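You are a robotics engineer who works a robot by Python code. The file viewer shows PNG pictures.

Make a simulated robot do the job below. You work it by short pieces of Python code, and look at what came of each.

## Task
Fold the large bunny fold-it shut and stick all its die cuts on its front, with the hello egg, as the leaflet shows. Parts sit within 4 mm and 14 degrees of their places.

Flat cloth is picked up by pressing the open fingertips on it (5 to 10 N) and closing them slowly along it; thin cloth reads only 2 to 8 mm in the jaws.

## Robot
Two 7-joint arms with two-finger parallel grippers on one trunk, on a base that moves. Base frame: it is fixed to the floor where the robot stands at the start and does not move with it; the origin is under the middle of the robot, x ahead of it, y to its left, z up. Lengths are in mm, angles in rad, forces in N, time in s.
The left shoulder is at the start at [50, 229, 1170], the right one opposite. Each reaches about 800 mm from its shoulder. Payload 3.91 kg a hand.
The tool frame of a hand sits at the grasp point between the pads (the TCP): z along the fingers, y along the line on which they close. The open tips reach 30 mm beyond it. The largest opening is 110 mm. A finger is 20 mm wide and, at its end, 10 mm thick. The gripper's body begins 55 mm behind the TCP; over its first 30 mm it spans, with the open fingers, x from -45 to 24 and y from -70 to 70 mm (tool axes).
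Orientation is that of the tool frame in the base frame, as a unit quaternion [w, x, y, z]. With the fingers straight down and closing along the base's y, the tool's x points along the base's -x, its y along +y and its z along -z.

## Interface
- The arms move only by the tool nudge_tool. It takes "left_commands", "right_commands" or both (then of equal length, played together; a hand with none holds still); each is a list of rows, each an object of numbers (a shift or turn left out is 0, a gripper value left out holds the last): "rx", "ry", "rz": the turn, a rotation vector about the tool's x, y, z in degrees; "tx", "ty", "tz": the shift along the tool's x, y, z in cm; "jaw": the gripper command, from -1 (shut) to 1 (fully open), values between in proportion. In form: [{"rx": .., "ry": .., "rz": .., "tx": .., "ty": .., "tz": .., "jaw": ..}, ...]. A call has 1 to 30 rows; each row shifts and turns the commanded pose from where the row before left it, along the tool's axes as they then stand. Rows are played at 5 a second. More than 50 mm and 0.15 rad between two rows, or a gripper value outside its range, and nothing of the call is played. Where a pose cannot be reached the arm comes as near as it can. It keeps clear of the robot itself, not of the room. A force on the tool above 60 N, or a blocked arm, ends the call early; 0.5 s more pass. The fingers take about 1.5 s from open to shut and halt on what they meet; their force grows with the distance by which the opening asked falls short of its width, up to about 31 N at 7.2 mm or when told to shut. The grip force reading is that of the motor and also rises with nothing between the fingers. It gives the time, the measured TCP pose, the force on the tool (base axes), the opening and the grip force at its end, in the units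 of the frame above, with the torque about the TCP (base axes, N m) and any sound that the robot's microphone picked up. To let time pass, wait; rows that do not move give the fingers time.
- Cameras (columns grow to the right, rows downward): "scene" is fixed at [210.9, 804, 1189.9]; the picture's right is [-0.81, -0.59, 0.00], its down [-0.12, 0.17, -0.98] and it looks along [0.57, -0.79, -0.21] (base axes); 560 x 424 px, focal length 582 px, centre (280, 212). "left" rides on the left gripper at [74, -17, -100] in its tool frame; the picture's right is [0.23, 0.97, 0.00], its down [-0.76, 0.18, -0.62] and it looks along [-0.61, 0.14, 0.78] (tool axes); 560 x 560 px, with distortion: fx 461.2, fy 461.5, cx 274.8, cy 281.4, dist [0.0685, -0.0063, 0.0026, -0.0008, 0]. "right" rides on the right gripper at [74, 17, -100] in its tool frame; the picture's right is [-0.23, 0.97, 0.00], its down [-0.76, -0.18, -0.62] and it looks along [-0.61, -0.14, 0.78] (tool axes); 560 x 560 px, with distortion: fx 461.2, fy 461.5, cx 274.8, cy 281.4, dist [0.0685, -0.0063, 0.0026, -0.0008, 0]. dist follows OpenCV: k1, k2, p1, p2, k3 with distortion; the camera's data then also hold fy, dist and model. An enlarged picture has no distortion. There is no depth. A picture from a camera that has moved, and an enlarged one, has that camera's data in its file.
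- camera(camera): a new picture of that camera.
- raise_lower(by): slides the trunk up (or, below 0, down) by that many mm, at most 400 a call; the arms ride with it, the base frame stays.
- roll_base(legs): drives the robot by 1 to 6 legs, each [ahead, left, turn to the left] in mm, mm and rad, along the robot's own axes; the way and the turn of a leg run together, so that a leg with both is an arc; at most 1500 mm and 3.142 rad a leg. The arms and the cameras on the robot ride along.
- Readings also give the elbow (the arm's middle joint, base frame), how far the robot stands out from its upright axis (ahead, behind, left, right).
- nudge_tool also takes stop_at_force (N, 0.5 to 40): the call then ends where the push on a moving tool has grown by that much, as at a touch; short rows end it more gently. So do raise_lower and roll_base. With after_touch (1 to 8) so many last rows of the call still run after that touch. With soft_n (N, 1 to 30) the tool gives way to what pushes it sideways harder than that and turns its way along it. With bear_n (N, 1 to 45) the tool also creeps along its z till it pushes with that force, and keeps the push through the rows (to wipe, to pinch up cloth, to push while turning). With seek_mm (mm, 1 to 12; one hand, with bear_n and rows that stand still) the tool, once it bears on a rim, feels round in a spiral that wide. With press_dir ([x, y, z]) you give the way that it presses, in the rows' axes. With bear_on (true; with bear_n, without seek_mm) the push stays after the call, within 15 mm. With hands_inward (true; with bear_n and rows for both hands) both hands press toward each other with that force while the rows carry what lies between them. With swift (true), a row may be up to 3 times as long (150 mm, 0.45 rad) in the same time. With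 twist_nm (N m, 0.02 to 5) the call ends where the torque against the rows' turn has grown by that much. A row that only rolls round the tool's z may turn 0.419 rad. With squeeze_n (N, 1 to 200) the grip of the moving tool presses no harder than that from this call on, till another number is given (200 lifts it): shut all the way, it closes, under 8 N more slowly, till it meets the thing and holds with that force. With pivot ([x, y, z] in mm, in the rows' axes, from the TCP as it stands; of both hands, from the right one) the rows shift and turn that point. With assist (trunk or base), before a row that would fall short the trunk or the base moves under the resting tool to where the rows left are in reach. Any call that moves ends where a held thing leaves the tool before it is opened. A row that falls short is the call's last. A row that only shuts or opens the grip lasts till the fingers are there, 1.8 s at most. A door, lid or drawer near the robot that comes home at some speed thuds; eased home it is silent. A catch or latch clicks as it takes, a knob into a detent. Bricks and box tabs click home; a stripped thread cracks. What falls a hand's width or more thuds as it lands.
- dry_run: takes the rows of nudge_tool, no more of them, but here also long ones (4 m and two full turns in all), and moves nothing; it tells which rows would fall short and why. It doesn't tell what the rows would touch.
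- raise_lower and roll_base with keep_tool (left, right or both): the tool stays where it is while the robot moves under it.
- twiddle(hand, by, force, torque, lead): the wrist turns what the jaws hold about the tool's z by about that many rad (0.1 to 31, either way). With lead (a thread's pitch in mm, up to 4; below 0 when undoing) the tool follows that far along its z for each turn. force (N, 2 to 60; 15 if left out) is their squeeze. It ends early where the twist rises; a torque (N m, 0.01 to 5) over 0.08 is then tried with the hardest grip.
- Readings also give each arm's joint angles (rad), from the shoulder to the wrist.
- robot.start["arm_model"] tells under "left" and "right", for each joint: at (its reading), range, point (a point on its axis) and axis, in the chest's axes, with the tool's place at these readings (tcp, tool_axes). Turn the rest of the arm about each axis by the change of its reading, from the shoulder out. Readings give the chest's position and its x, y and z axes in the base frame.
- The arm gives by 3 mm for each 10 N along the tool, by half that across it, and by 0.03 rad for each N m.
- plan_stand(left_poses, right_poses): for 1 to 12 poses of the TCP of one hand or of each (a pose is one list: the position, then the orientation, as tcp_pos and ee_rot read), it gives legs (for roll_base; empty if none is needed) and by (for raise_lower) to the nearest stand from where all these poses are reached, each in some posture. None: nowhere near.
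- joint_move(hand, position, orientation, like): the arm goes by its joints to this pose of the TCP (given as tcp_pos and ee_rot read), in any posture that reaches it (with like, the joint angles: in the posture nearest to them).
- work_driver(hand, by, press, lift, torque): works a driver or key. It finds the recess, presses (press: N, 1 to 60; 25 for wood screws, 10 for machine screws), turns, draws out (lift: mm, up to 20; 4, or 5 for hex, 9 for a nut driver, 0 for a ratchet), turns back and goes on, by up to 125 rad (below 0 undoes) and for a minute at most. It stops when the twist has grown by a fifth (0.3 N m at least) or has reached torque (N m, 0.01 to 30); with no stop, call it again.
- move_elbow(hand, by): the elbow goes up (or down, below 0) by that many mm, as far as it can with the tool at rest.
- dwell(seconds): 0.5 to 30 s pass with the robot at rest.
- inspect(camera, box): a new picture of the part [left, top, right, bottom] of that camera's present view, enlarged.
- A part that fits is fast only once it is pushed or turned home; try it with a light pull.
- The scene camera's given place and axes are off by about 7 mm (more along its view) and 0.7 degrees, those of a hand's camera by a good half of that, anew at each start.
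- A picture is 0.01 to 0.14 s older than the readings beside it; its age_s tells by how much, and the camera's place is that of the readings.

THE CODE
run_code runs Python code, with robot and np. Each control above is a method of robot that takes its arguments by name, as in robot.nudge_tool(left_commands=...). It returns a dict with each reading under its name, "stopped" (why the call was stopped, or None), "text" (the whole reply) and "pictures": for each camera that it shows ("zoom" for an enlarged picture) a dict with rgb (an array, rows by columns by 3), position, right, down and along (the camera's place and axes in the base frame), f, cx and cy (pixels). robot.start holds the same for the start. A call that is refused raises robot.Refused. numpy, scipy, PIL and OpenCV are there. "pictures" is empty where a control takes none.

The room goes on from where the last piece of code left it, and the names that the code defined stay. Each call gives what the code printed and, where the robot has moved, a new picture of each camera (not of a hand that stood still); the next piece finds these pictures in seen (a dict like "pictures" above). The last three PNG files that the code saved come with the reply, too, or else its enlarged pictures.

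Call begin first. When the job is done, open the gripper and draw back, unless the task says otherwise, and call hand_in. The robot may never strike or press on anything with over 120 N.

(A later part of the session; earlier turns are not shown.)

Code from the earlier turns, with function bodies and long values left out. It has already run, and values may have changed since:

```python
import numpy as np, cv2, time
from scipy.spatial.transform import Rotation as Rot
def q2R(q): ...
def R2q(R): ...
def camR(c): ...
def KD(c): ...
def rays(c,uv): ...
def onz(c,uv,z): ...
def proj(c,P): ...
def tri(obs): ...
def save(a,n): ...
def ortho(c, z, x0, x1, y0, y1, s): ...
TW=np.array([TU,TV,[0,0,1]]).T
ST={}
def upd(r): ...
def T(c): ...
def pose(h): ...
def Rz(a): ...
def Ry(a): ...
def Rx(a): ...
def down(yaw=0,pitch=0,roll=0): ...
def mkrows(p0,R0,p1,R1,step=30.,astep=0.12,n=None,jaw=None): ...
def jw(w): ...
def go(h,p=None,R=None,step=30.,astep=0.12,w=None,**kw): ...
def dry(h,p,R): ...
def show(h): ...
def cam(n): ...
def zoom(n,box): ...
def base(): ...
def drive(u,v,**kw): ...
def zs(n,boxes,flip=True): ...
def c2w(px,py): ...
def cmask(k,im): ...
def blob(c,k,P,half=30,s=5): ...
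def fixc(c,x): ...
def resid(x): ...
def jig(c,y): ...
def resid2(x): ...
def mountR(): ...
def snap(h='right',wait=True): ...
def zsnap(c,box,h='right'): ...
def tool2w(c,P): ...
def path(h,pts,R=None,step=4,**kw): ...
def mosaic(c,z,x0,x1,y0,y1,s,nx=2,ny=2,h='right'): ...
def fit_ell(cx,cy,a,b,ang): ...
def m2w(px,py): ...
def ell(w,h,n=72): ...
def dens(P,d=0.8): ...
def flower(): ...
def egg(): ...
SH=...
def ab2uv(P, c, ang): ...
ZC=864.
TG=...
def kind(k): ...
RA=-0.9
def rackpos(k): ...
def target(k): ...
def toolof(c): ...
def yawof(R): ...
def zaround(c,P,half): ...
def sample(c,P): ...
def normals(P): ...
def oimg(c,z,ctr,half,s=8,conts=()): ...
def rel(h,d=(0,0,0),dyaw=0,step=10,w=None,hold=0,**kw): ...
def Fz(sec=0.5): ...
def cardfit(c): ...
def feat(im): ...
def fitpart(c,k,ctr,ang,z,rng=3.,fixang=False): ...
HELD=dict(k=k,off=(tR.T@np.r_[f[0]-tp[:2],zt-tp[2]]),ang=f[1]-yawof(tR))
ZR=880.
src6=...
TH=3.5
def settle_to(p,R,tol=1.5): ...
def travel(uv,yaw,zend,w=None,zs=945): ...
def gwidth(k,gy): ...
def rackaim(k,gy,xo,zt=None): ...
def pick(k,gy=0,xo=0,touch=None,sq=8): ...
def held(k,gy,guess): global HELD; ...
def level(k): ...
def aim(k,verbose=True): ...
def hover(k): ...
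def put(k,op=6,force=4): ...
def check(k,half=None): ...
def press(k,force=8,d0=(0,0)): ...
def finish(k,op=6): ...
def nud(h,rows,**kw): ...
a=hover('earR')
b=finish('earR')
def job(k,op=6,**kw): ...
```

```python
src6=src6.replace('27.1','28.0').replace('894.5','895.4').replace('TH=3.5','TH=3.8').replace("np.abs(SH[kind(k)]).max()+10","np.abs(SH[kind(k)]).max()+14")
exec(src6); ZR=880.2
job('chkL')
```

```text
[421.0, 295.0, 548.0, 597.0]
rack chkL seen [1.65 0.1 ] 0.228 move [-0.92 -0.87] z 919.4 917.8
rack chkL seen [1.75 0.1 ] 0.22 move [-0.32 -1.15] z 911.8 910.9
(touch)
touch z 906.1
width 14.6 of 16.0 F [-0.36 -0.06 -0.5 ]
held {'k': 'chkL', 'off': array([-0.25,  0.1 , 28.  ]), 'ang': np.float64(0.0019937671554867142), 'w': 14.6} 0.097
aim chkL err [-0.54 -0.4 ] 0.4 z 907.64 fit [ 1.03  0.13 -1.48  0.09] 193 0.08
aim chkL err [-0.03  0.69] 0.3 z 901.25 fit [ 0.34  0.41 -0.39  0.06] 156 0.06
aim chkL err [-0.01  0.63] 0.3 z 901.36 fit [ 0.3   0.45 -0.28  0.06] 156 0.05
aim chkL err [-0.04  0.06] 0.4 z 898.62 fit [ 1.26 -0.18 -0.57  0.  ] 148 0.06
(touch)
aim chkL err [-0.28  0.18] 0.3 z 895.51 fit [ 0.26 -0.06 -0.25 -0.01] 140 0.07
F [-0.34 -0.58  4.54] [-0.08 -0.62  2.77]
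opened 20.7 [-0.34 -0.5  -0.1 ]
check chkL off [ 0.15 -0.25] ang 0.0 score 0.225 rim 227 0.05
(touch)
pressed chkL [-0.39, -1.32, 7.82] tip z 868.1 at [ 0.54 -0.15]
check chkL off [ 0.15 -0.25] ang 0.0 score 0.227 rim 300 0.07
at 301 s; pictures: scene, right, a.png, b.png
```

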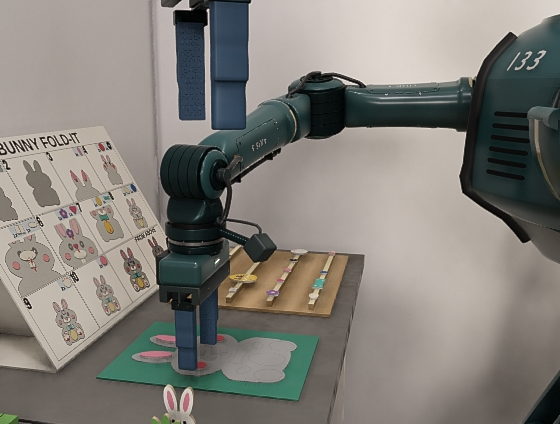

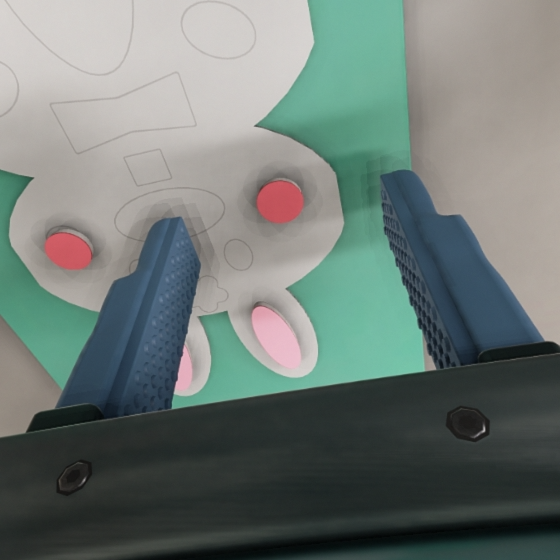

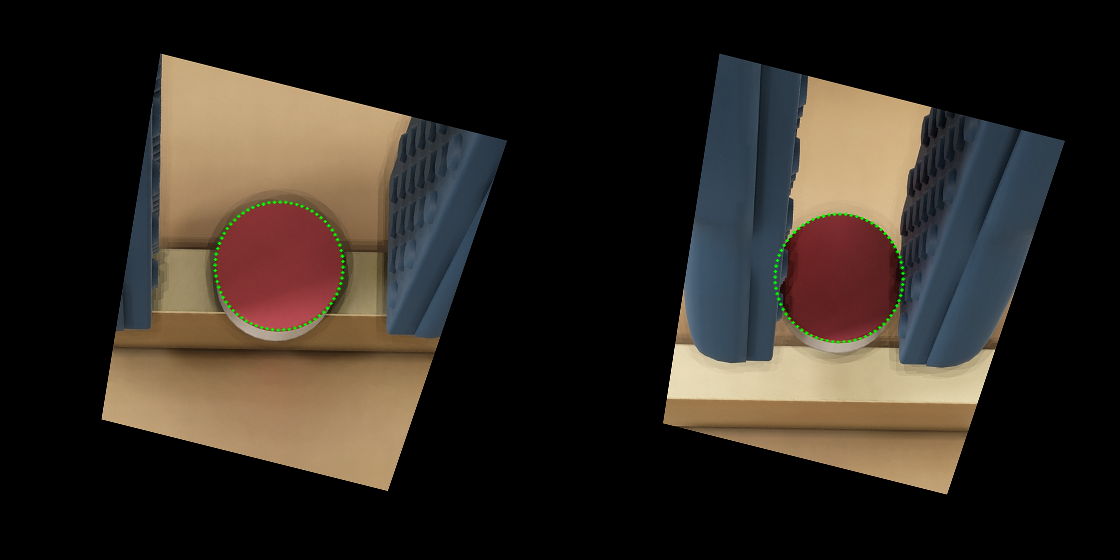

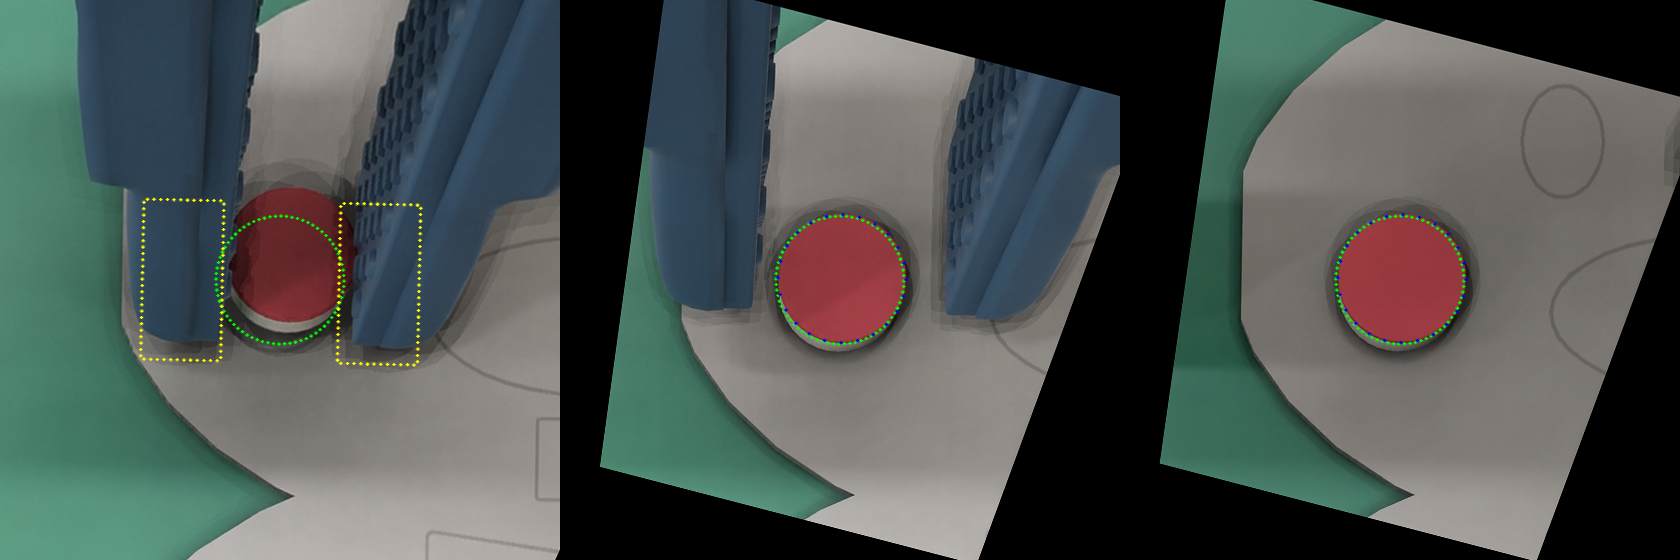

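```python
job('eyeL',xo=3.5)
```

```text
[468.0, 295.0, 549.0, 581.0]
rack eyeL seen [0.65 1.75] 0.194 move [0.39 0.91] z 917.5 917.3
rack eyeL seen [2.35 0.25] 0.203 move [0.98 0.79] z 912.4 912.1
(touch)
touch z 906.0
width 10.7 of 12.0 F [-0.34 -0.5  -0.1 ]
held {'k': 'eyeL', 'off': array([ 3.6 ,  0.11, 28.03]), 'ang': np.float64(-2.5388012290445925), 'w': 10.7} 0.123
aim eyeL err [-3.08 -0.68] -0.2 z 907.61 fit [-0.41  0.39 -1.07 -0.04] 183 0.04
aim eyeL err [ 0.14 -0.4 ] -0.2 z 900.38 fit [ 0.63  1.11 -0.72 -0.04] 183 0.06
aim eyeL err [ 0.17 -0.46] -0.2 z 900.4 fit [ 0.69  1.11 -0.7  -0.04] 183 0.06
aim eyeL err [ 0.23 -0.42] -0.2 z 898.35 fit [ 1.3   0.19 -0.43  0.08] 175 0.05
(touch)
aim eyeL err [ 0.14 -0.23] -0.2 z 894.93 fit [ 2.33  0.98 -0.54  0.04] 168 0.05
F [-0.89 -0.38  4.01] [0.17 0.09 0.66]
opened 17.0 [ 0.26  0.32 -1.  ]
check eyeL off [-0.6   0.25] ang 0.0 score 0.184 rim 192 0.05
(touch)
pressed eyeL [-0.63, -0.87, 7.6] tip z 868.1 at [-0.73  0.38]
check eyeL off [-0.4  0.1] ang 0.0 score 0.197 rim 282 0.05
at 351 s; pictures: scene, right, a.png, b.png
```

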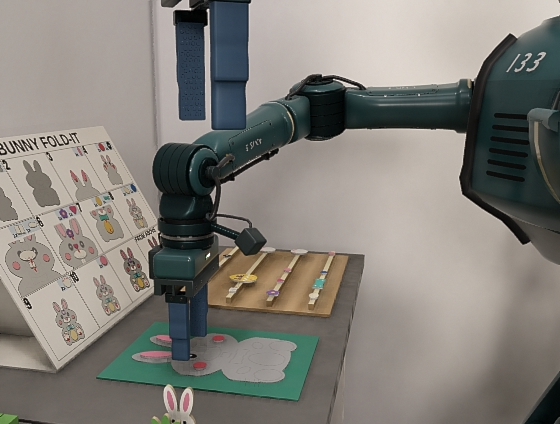

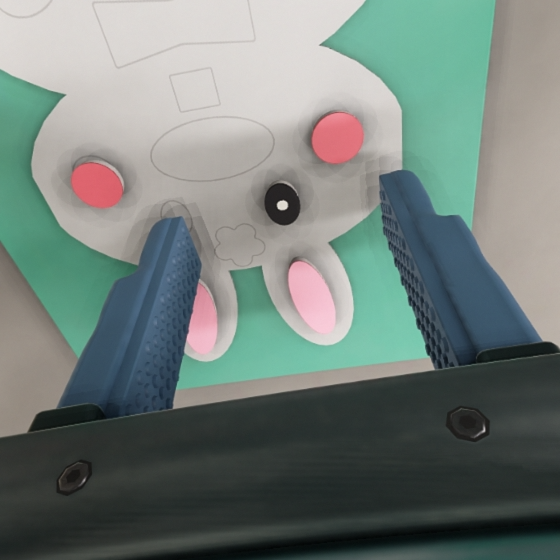

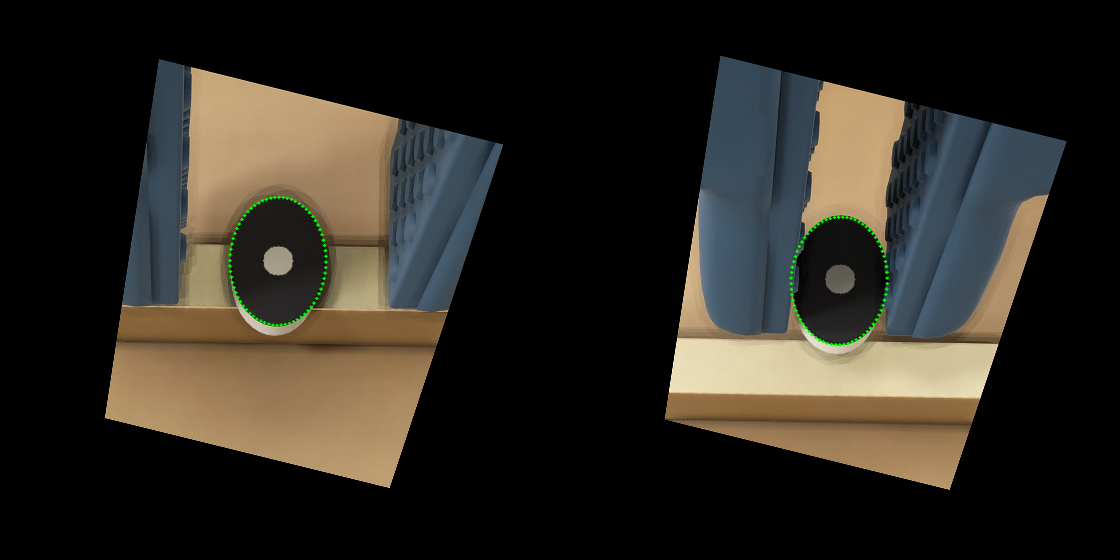

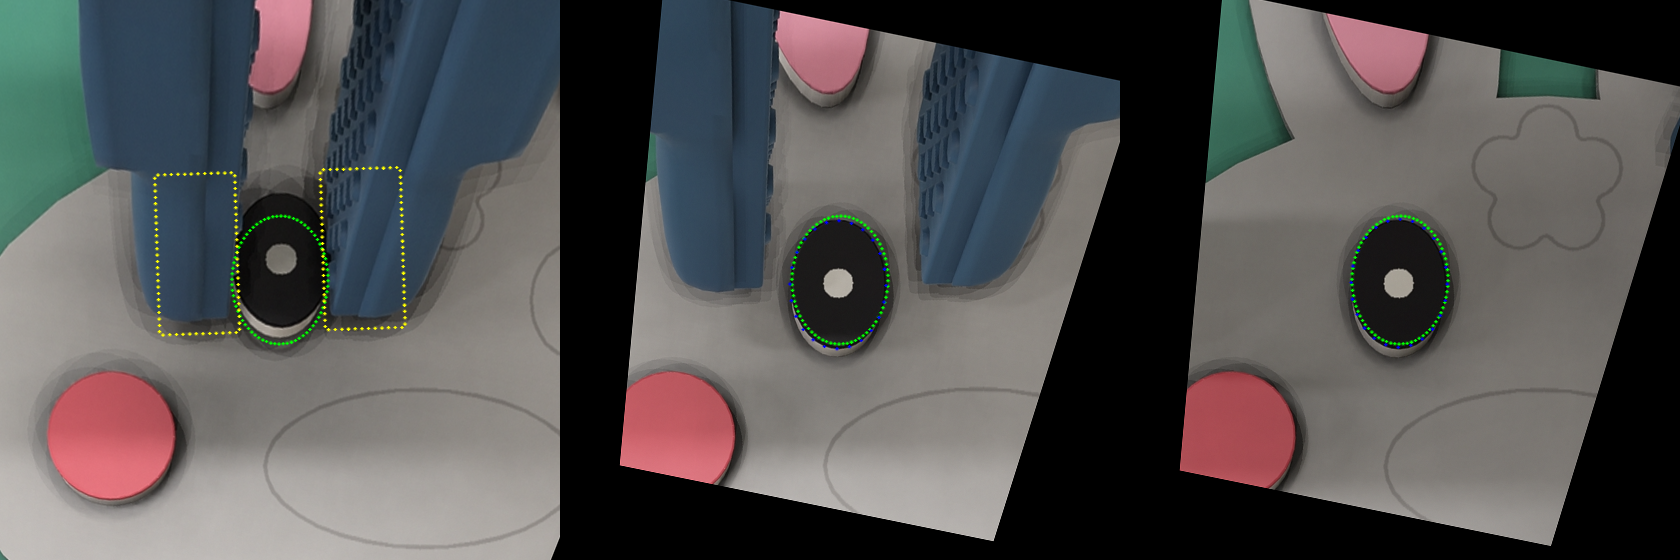

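```python
job('eyeR',xo=3.5)
```

```text
[597.0, 295.0, 548.0, 513.0]
rack eyeR seen [1.25 1.5 ] 0.214 move [0.85 0.88] z 917.4 916.7
rack eyeR seen [0.65 0.  ] 0.19 move [-1.11 -0.33] z 912.4 912.0
(touch)
touch z 905.8
width 10.8 of 12.0 F [ 0.45 -0.21  0.2 ]
held {'k': 'eyeR', 'off': array([ 2.5 ,  0.25, 28.01]), 'ang': np.float64(1.960166704680521), 'w': 10.8} 0.099
aim eyeR err [-2.46 -0.58] 0.3 z 908.32 fit [ 0.76 -0.31 -0.14 -0.03] 219 0.05
aim eyeR err [ 0.29 -1.24] 0.2 z 900.99 fit [ 1.39  1.33 -0.6  -0.06] 215 0.05
aim eyeR err [ 0.28 -1.25] 0.2 z 901.05 fit [ 1.38  1.35 -0.63 -0.06] 215 0.05
aim eyeR err [0.99 0.53] 0.2 z 896.57 fit [-0.79  0.68  0.17 -0.01] 211 0.05
aim eyeR err [0.25 0.08] 0.2 z 896.74 fit [ 0.07  0.38 -0.95  0.06] 209 0.05
(touch)
aim eyeR err [-0.79 -0.07] 0.2 z 895.04 fit [ 0.7   0.48  0.35 -0.05] 206 0.05
F [-0.28 -0.83  3.82] [-0.17  0.25  0.12]
opened 16.9 [-0.37  0.39 -0.7 ]
check eyeR off [-0.4 -0.4] ang -5.0 score 0.186 rim 208 0.05
(touch)
pressed eyeR [-0.32, -1.31, 7.8] tip z 868.0 at [-0.92  0.57]
check eyeR off [-0.4  -0.35] ang -5.0 score 0.19 rim 273 0.05
at 401 s; pictures: scene, right, a.png, b.png
```

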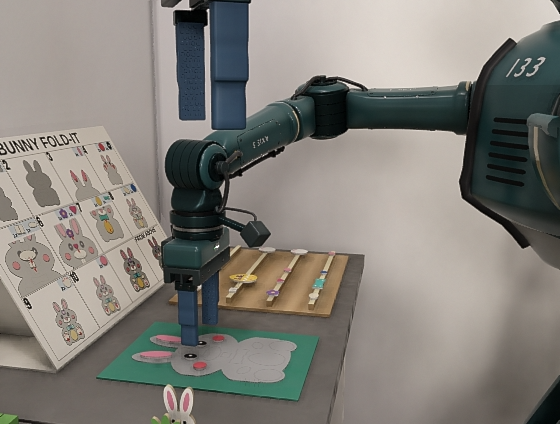

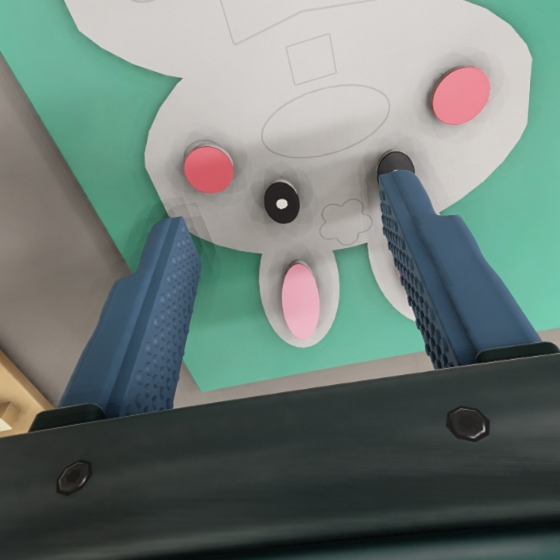

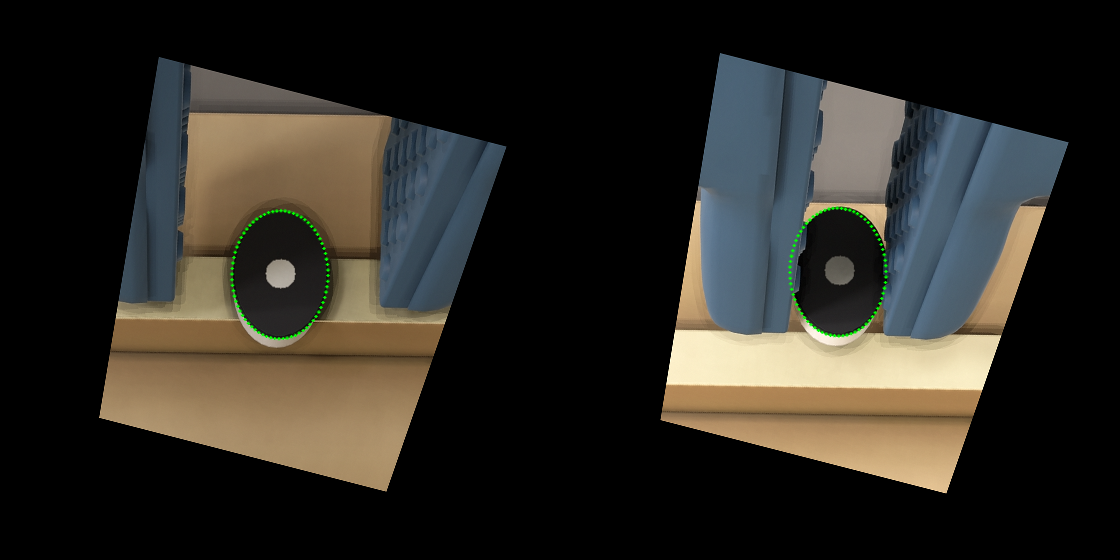

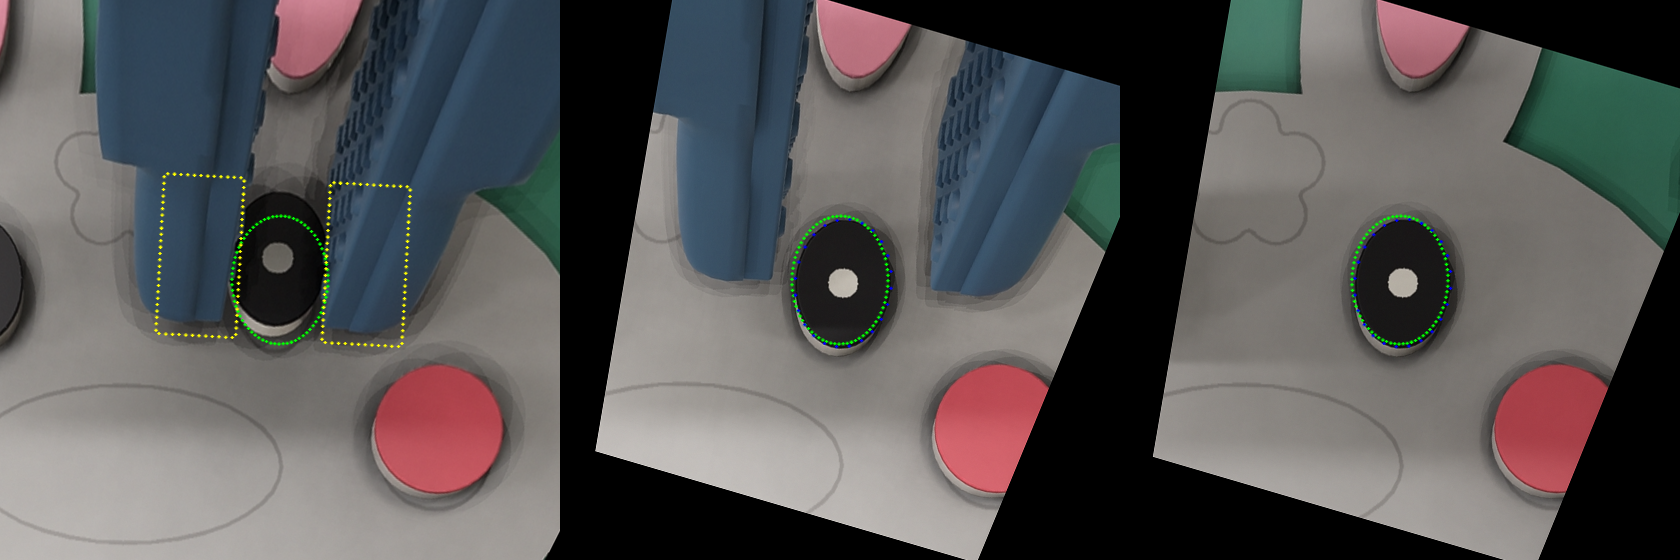

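```python
src6=src6.replace("f=fitpart(z,k,ctr,yawof(tR)-gy,zt,rng=3)","f=fitpart(z,k,ctr,yawof(tR)-gy,zt,rng=3,fixang=kind(k) in ('eye','teeth','nose','foot','flow'))"); exec(src6)
a=pick('muz',gy=-90,touch=40); save(a,'a.png'); show('right')
if abs(HELD['w']-22)<3: b=hover('muz'); save(b,'b.png')
```

```text
[606.0, 295.0, 548.0, 465.0]
(touch)
touch z 907.1
rack muz seen [-0.25  1.1 ] 0.187 move [-0.82  0.84] z 914.3 912.6
rack muz seen [0.25 1.65] 0.155 move [-0.38  0.66] z 911.1 912.5
grip z 906.4
width 21.5 of 22.0 F [-1.47 -0.31 -0.2 ]
held {'k': 'muz', 'off': array([-1.9 , -0.07, 27.99]), 'ang': np.float64(90.0262844628693), 'w': 21.5} 0.123
right p [ 830.8  -213.11  926.4 ] yaw,pitch,roll [-90.91  -0.25  -0.03] F [0.55 0.96 0.4 ] w 21.5 g 5.8 elb [ 601.33 -405.58 1172.6 ] q [ 1.6   0.55 -1.8   1.33 -1.49  1.36 -0.78]
aim muz err [-3.34 -0.77] -0.0 z 909.21 fit [ 1.05  1.96 -0.46  0.01] 338 0.06
aim muz err [0.7  0.66] -0.0 z 902.06 fit [ 1.75  1.64 -0.22  0.05] 311 0.06
at 433 s; pictures: scene, right, a.png, b.png
```

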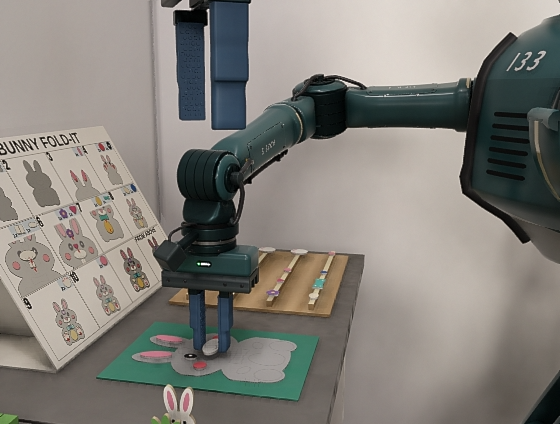

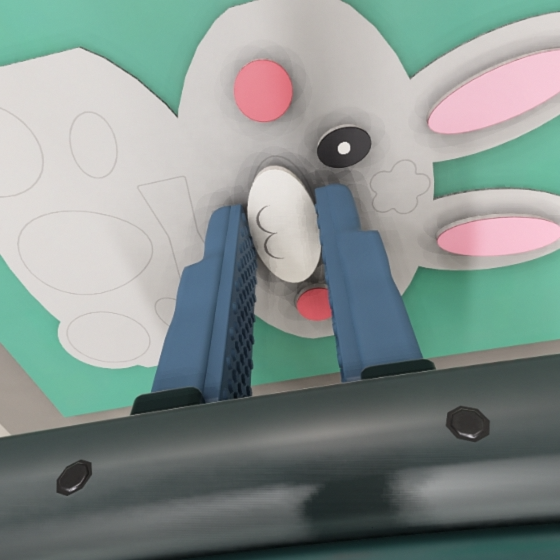

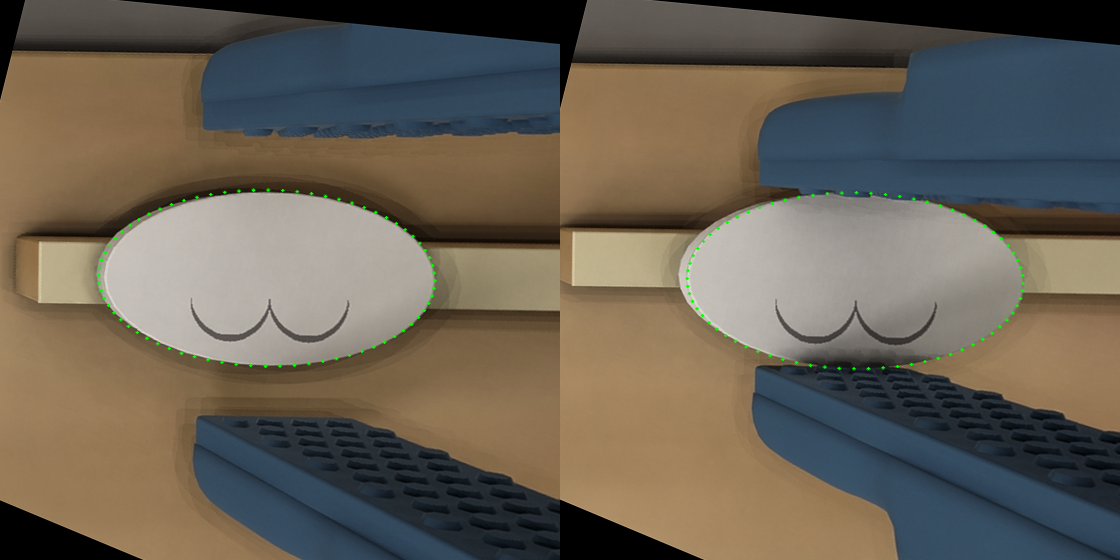

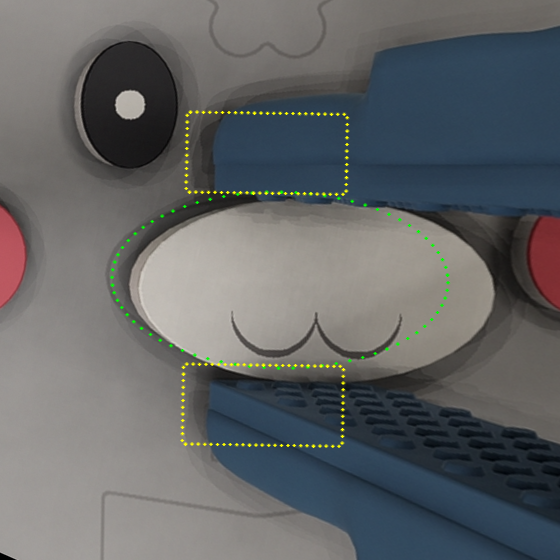

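```python
TG['muz']=(0.6,0,0); c=finish('muz',op=5); TG['muz']=(0,0,0); save(c,'a.png')
```

```text
aim muz err [0.63 0.03] -0.1 z 902.15 fit [ 1.74  1.58 -0.23  0.06] 313 0.05
aim muz err [ 0.43 -0.18] -0.0 z 896.98 fit [ 1.19  1.97  0.24 -0.05] 301 0.06
(touch)
aim muz err [0.25 0.33] -0.1 z 895.03 fit [1.47 1.3  0.07 0.05] 297 0.05
F [-0.18 -0.79  4.83] [0.03 0.25 0.01]
opened 26.2 [-0.08 -0.4   0.1 ]
check muz off [ 0.  -0.6] ang 0.0 score 0.227 rim 316 0.07
(touch)
pressed muz [-0.3, -1.16, 7.86] tip z 868.1 at [0.09 0.19]
check muz off [ 0.  -0.5] ang 0.0 score 0.231 rim 311 0.05
at 457 s; pictures: scene, right, a.png
```

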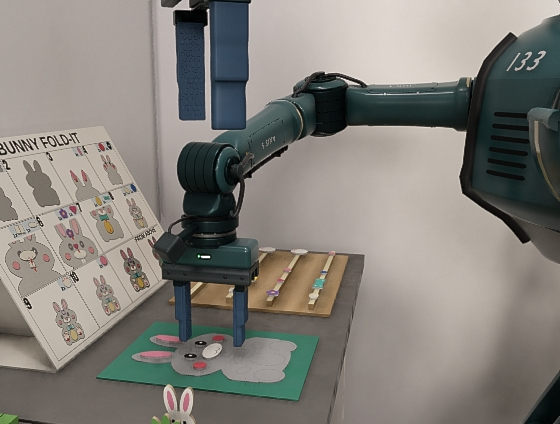

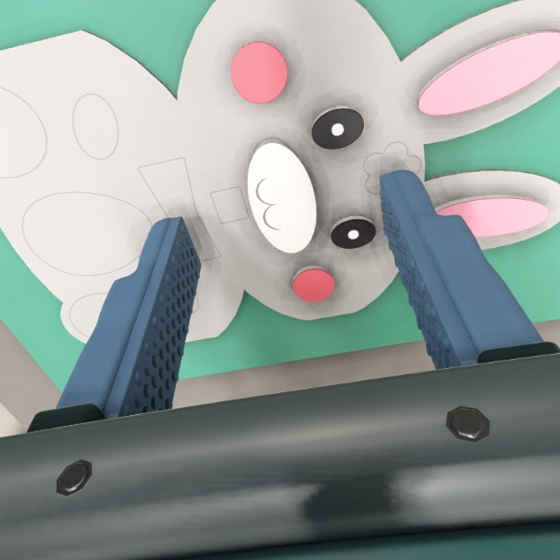

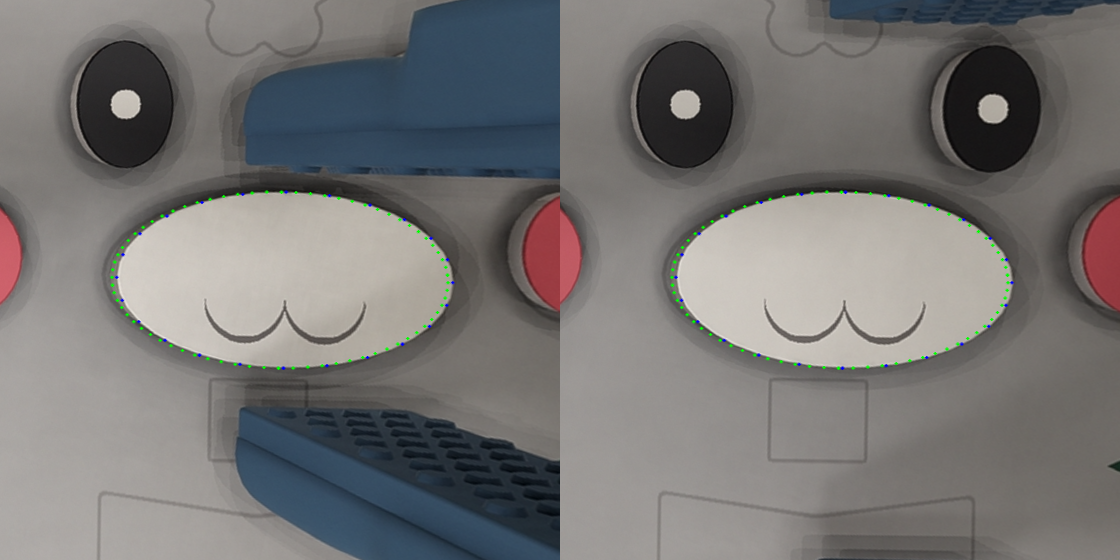

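```python
TG['teeth']=(0.2,-18.9,0)
a=pick('teeth',xo=-4.5); save(a,'a.png'); show('right')
if abs(HELD['w']-14)<3: b=hover('teeth'); save(b,'b.png')
```

```text
[530.0, 295.0, 548.0, 480.0]
rack teeth seen [-0.1  0.5] 0.197 move [-2.69  0.15] z 917.6 916.9
rack teeth seen [0.   1.25] 0.175 move [0.45 0.3 ] z 911.5 910.9
(touch)
touch z 905.2
width 13.2 of 14.0 F [ 0.21 -2.63  0.5 ]
held {'k': 'teeth', 'off': array([-5.23,  1.61, 28.02]), 'ang': np.float64(-0.027908537487910445), 'w': 13.2} 0.072
right p [ 760.99 -212.45  926.3 ] yaw,pitch,roll [-0.89  0.31 -0.18] F [ 0.27 -0.13  0.  ] w 13.2 g 5.9 elb [ 581.18 -446.61 1178.  ] q [ 1.62  0.7  -1.8   1.69 -1.56  1.37 -2.15]
aim teeth err [-2.12 -1.91] -0.1 z 906.41 fit [ 1.43  0.33 -0.3  -0.08] 260 0.07
aim teeth err [ 0.96 -0.21] -0.1 z 901.21 fit [ 1.14  0.75 -0.56 -0.  ] 246 0.05
at 482 s; pictures: scene, right, a.png, b.png
```

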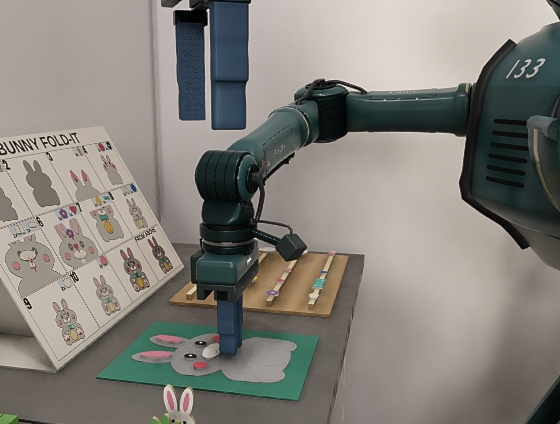

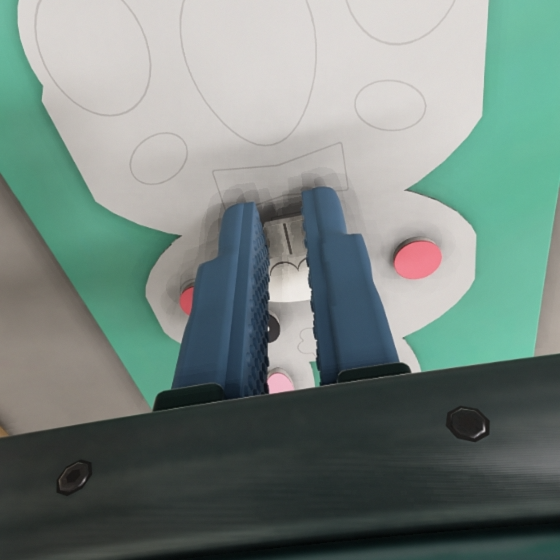

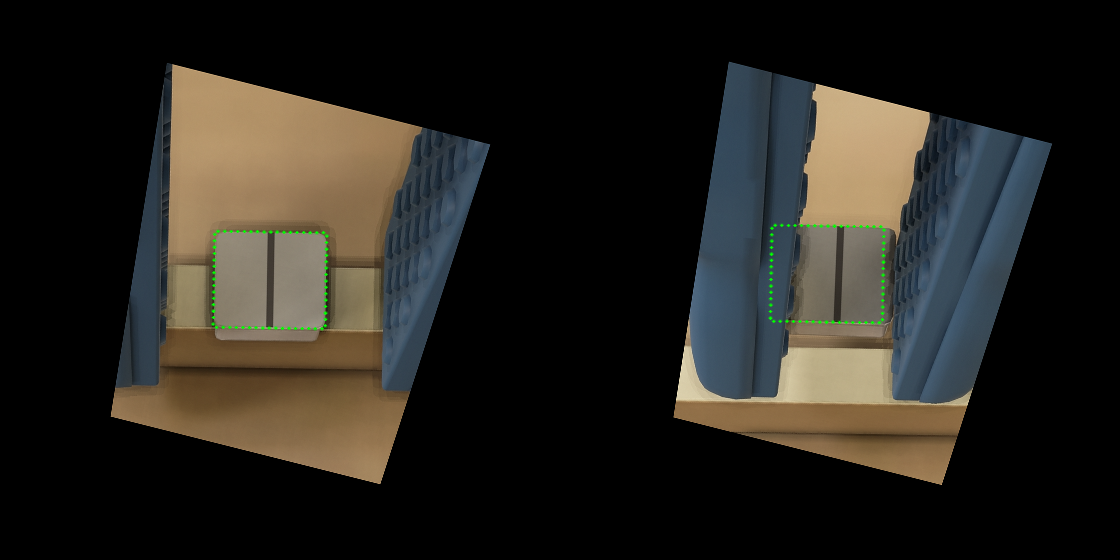

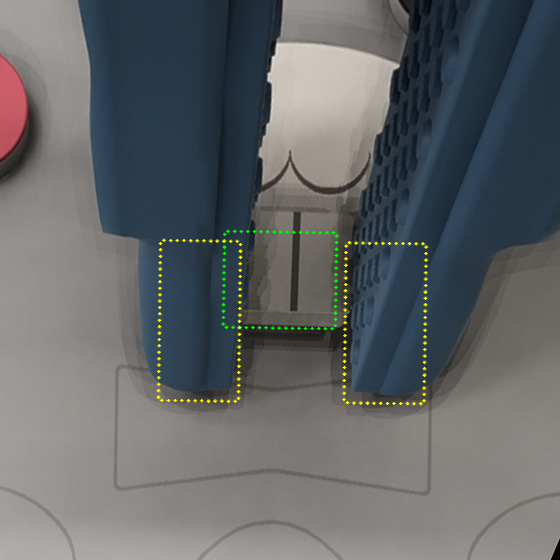

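```python
HELD['off']=np.array([-5.1,0.15,28.0])
put('teeth'); TG['teeth']=(0,-18.5,0); a,f=check('teeth'); off=f[0]-target('teeth')[0]
if np.linalg.norm(off)<3:
    press('teeth',d0=off+[-3.5,0]); b,f=check('teeth'); a=np.hstack([a,b])
save(a,'a.png')
```

```text
aim teeth err [1.08 1.17] -0.1 z 901.29 fit [ 1.1   0.73 -0.49 -0.01] 247 0.05
aim teeth err [ 0.54 -0.15] -0.1 z 897.73 fit [ 1.55 -0.65  0.64  0.02] 237 0.08
aim teeth err [-0.42 -0.27] -0.1 z 897.71 fit [-0.35 -0.27  0.99  0.05] 237 0.06
(touch)
aim teeth err [-0.53 -0.09] -0.1 z 895.52 fit [ 0.06  1.09 -0.1   0.06] 233 0.06
F [-0.66 -0.43  4.  ] [-0.1   0.09  1.01]
opened 19.0 [-0.27  0.13  0.2 ]
check teeth off [-0.1   0.25] ang -1.5 score 0.207 rim 236 0.06
(touch)
pressed teeth [-0.05, -1.5, 7.8] tip z 868.1 at [-2.95  0.18]
check teeth off [-0.1  0.1] ang -1.5 score 0.213 rim 256 0.07
at 505 s; pictures: scene, right, a.png
```

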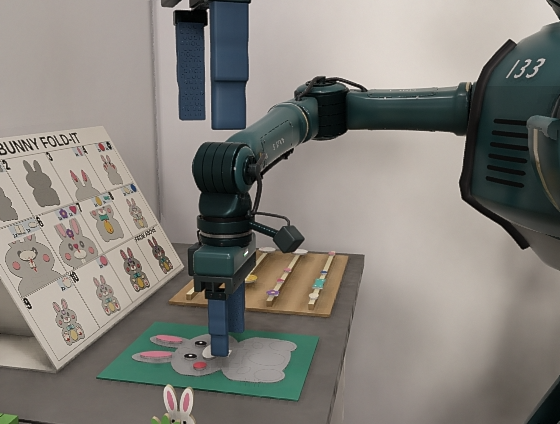

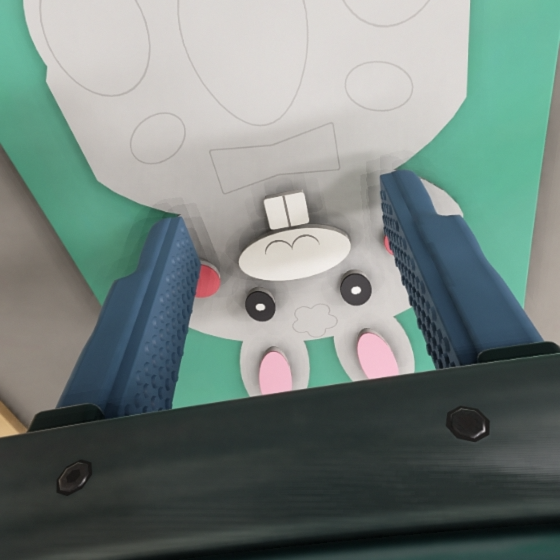

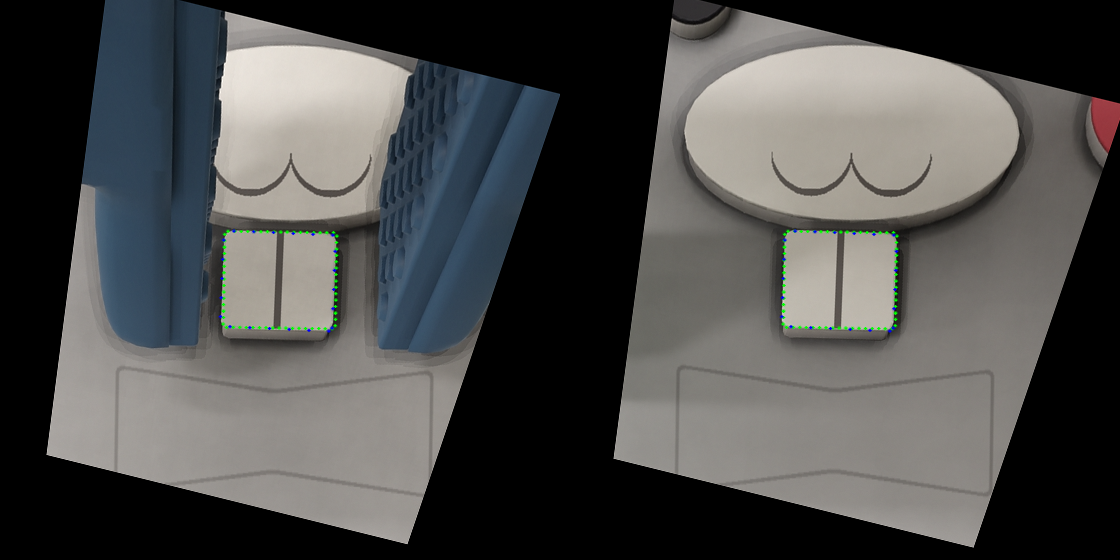

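```python
a=pick('flow',gy=-90,touch=30); save(a,'a.png'); show('right')
if abs(HELD['w']-20)<3: b=hover('flow'); save(b,'b.png')
```

```text
[478.0, 295.0, 547.0, 522.0]
(touch)
touch z 906.6
rack flow seen [0.35 0.  ] 0.23 move [-1.06  0.03] z 914.1 915.0
rack flow seen [0.15 0.15] 0.212 move [-1.04  0.61] z 910.9 911.1
grip z 905.9
width 19.4 of 20.0 F [-0.5   0.12 -0.7 ]
held {'k': 'flow', 'off': array([-1.91, -0.46, 28.01]), 'ang': np.float64(89.98317205796586), 'w': 19.4} 0.174
right p [ 701.16 -211.91  927.1 ] yaw,pitch,roll [-90.82   0.16  -0.03] F [0.39 0.37 0.3 ] w 19.4 g 7.2 elb [ 560.73 -469.31 1176.8 ] q [ 1.64  0.8  -1.81  1.94 -1.6   1.38 -0.42]
aim flow err [-0.79 -1.12] -0.2 z 908.29 fit [ 0.78  1.88 -0.47 -0.04] 314 0.08
aim flow err [ 0.04 -0.39] -0.2 z 900.4 fit [ 1.84  2.56  1.53 -0.03] 311 0.07
at 535 s; pictures: scene, right, a.png, b.png
```

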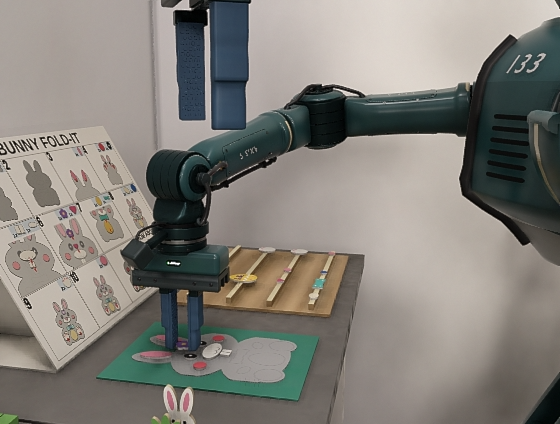

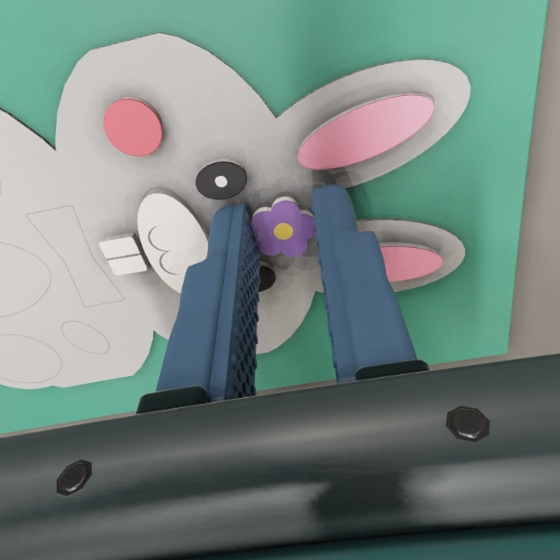

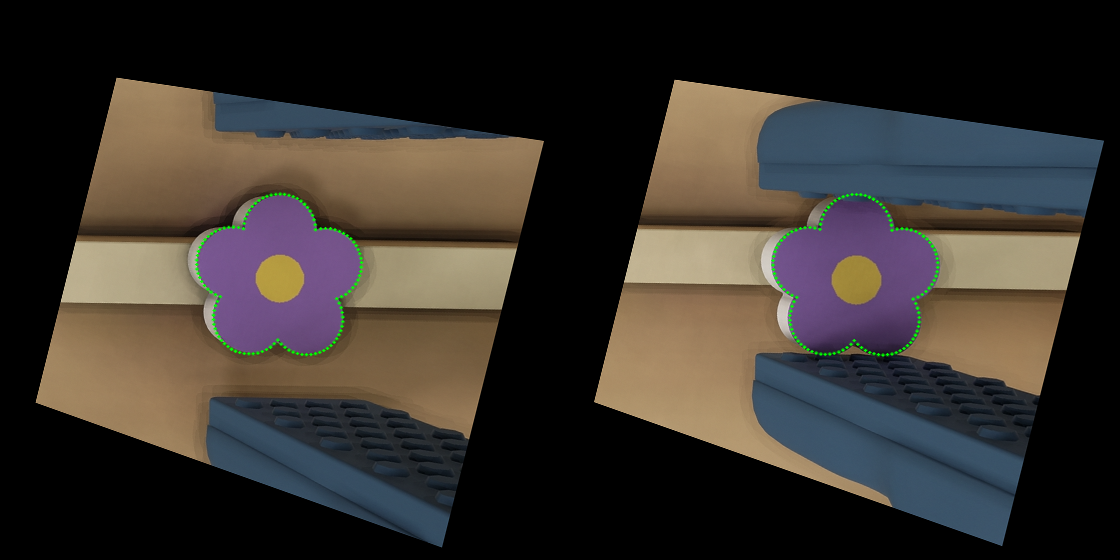

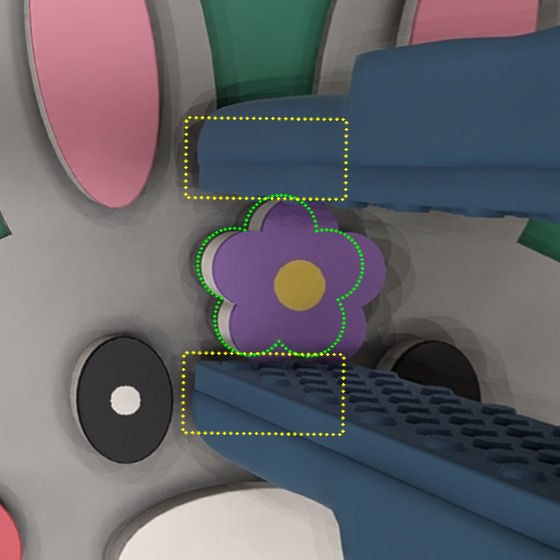

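```python
TG['flow']=(0.5,37,0); c=finish('flow',op=5); TG['flow']=(0,37,0); save(c,'a.png')
```

```text
aim flow err [ 0.02 -0.86] -0.2 z 899.92 fit [ 1.85  2.51  1.16 -0.02] 311 0.07
aim flow err [ 0.01 -0.92] -0.2 z 897.54 fit [ 2.28  1.76 -1.25 -0.06] 307 0.06
aim flow err [-0.29  0.65] -0.2 z 897.52 fit [ 1.54  1.97  0.52 -0.02] 308 0.06
aim flow err [-0.3   0.63] -0.2 z 898.62 fit [ 0.26  0.92 -0.22  0.05] 309 0.06
(touch)
aim flow err [0.79 0.19] -0.2 z 894.81 fit [-0.01  0.6  -0.39  0.03] 309 0.08
F [-0.31 -0.31  4.03] [-0.16 -0.26  2.42]
opened 24.1 [ 1.6  -1.07  2.3 ]
check flow off [-0.4   0.65] ang -0.5 score 0.231 rim 316 0.09
(touch)
pressed flow [-0.08, -1.08, 7.81] tip z 868.1 at [0.12 0.73]
check flow off [-0.35  0.65] ang -0.5 score 0.231 rim 292 0.07
at 560 s; pictures: scene, right, a.png
```

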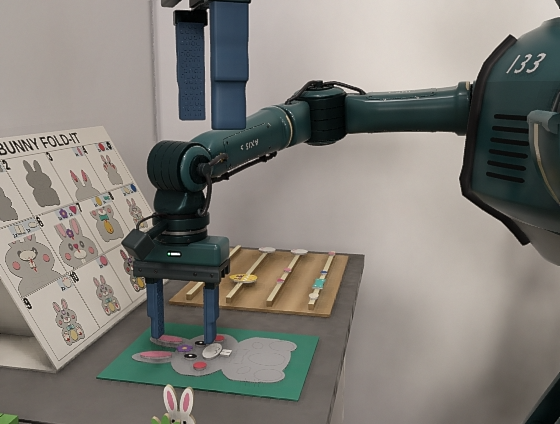

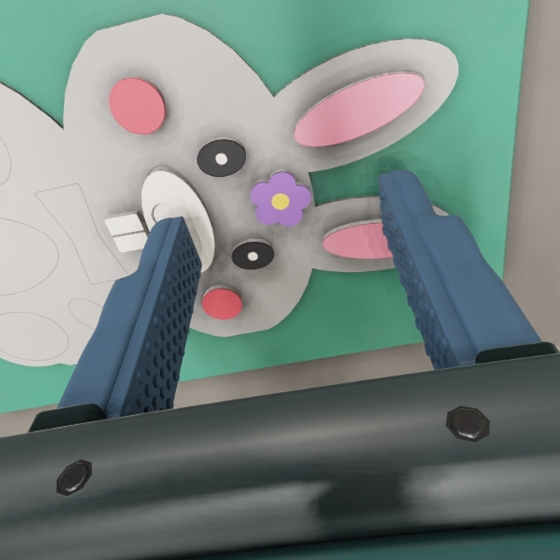

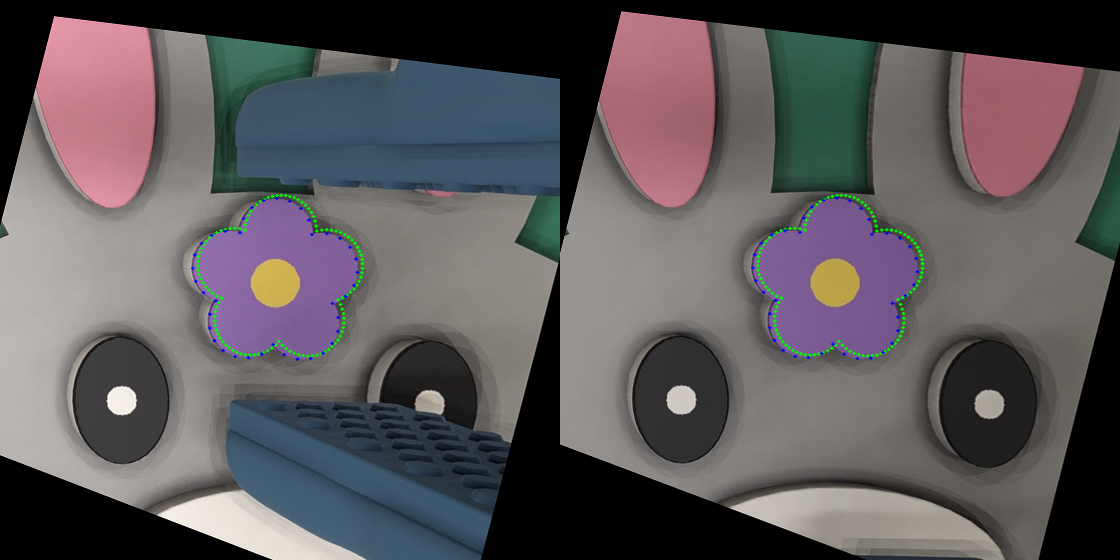

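```python
a=pick('nose',gy=-90,touch=-30); save(a,'a.png'); show('right')
if abs(HELD['w']-11.3)<3: b=hover('nose'); save(b,'b.png')
```

```text
[477.0, 295.0, 549.0, 523.0]
(touch)
touch z 906.2
rack nose seen [-0.35  1.15] 0.229 move [-1.18  2.02] z 912.8 914.1
rack nose seen [-0.25 -0.6 ] 0.182 move [-1.06 -0.99] z 913.0 912.1
grip z 906.2
width 10.3 of 11.3 F [ 0.11 -0.71 -0.6 ]
held {'k': 'nose', 'off': array([-1.12, -0.93, 28.  ]), 'ang': np.float64(89.96174383711546), 'w': 10.3} 0.091
right p [ 700.27 -273.9   926.7 ] yaw,pitch,roll [-90.82  -0.16   0.03] F [ 0.45  0.01 -0.5 ] w 10.3 g 11.5 elb [ 521.83 -510.13 1169.8 ] q [ 1.57  0.98 -1.76  1.96 -1.64  1.39 -0.58]
aim nose err [-2.8  -1.03] -0.0 z 911.72 fit [ 0.84  1.92 -0.47 -0.04] 348 0.07
aim nose err [0.22 1.72] -0.0 z 906.26 fit [1.72 2.4  0.45 0.  ] 309 0.05
at 590 s; pictures: scene, right, a.png, b.png
```

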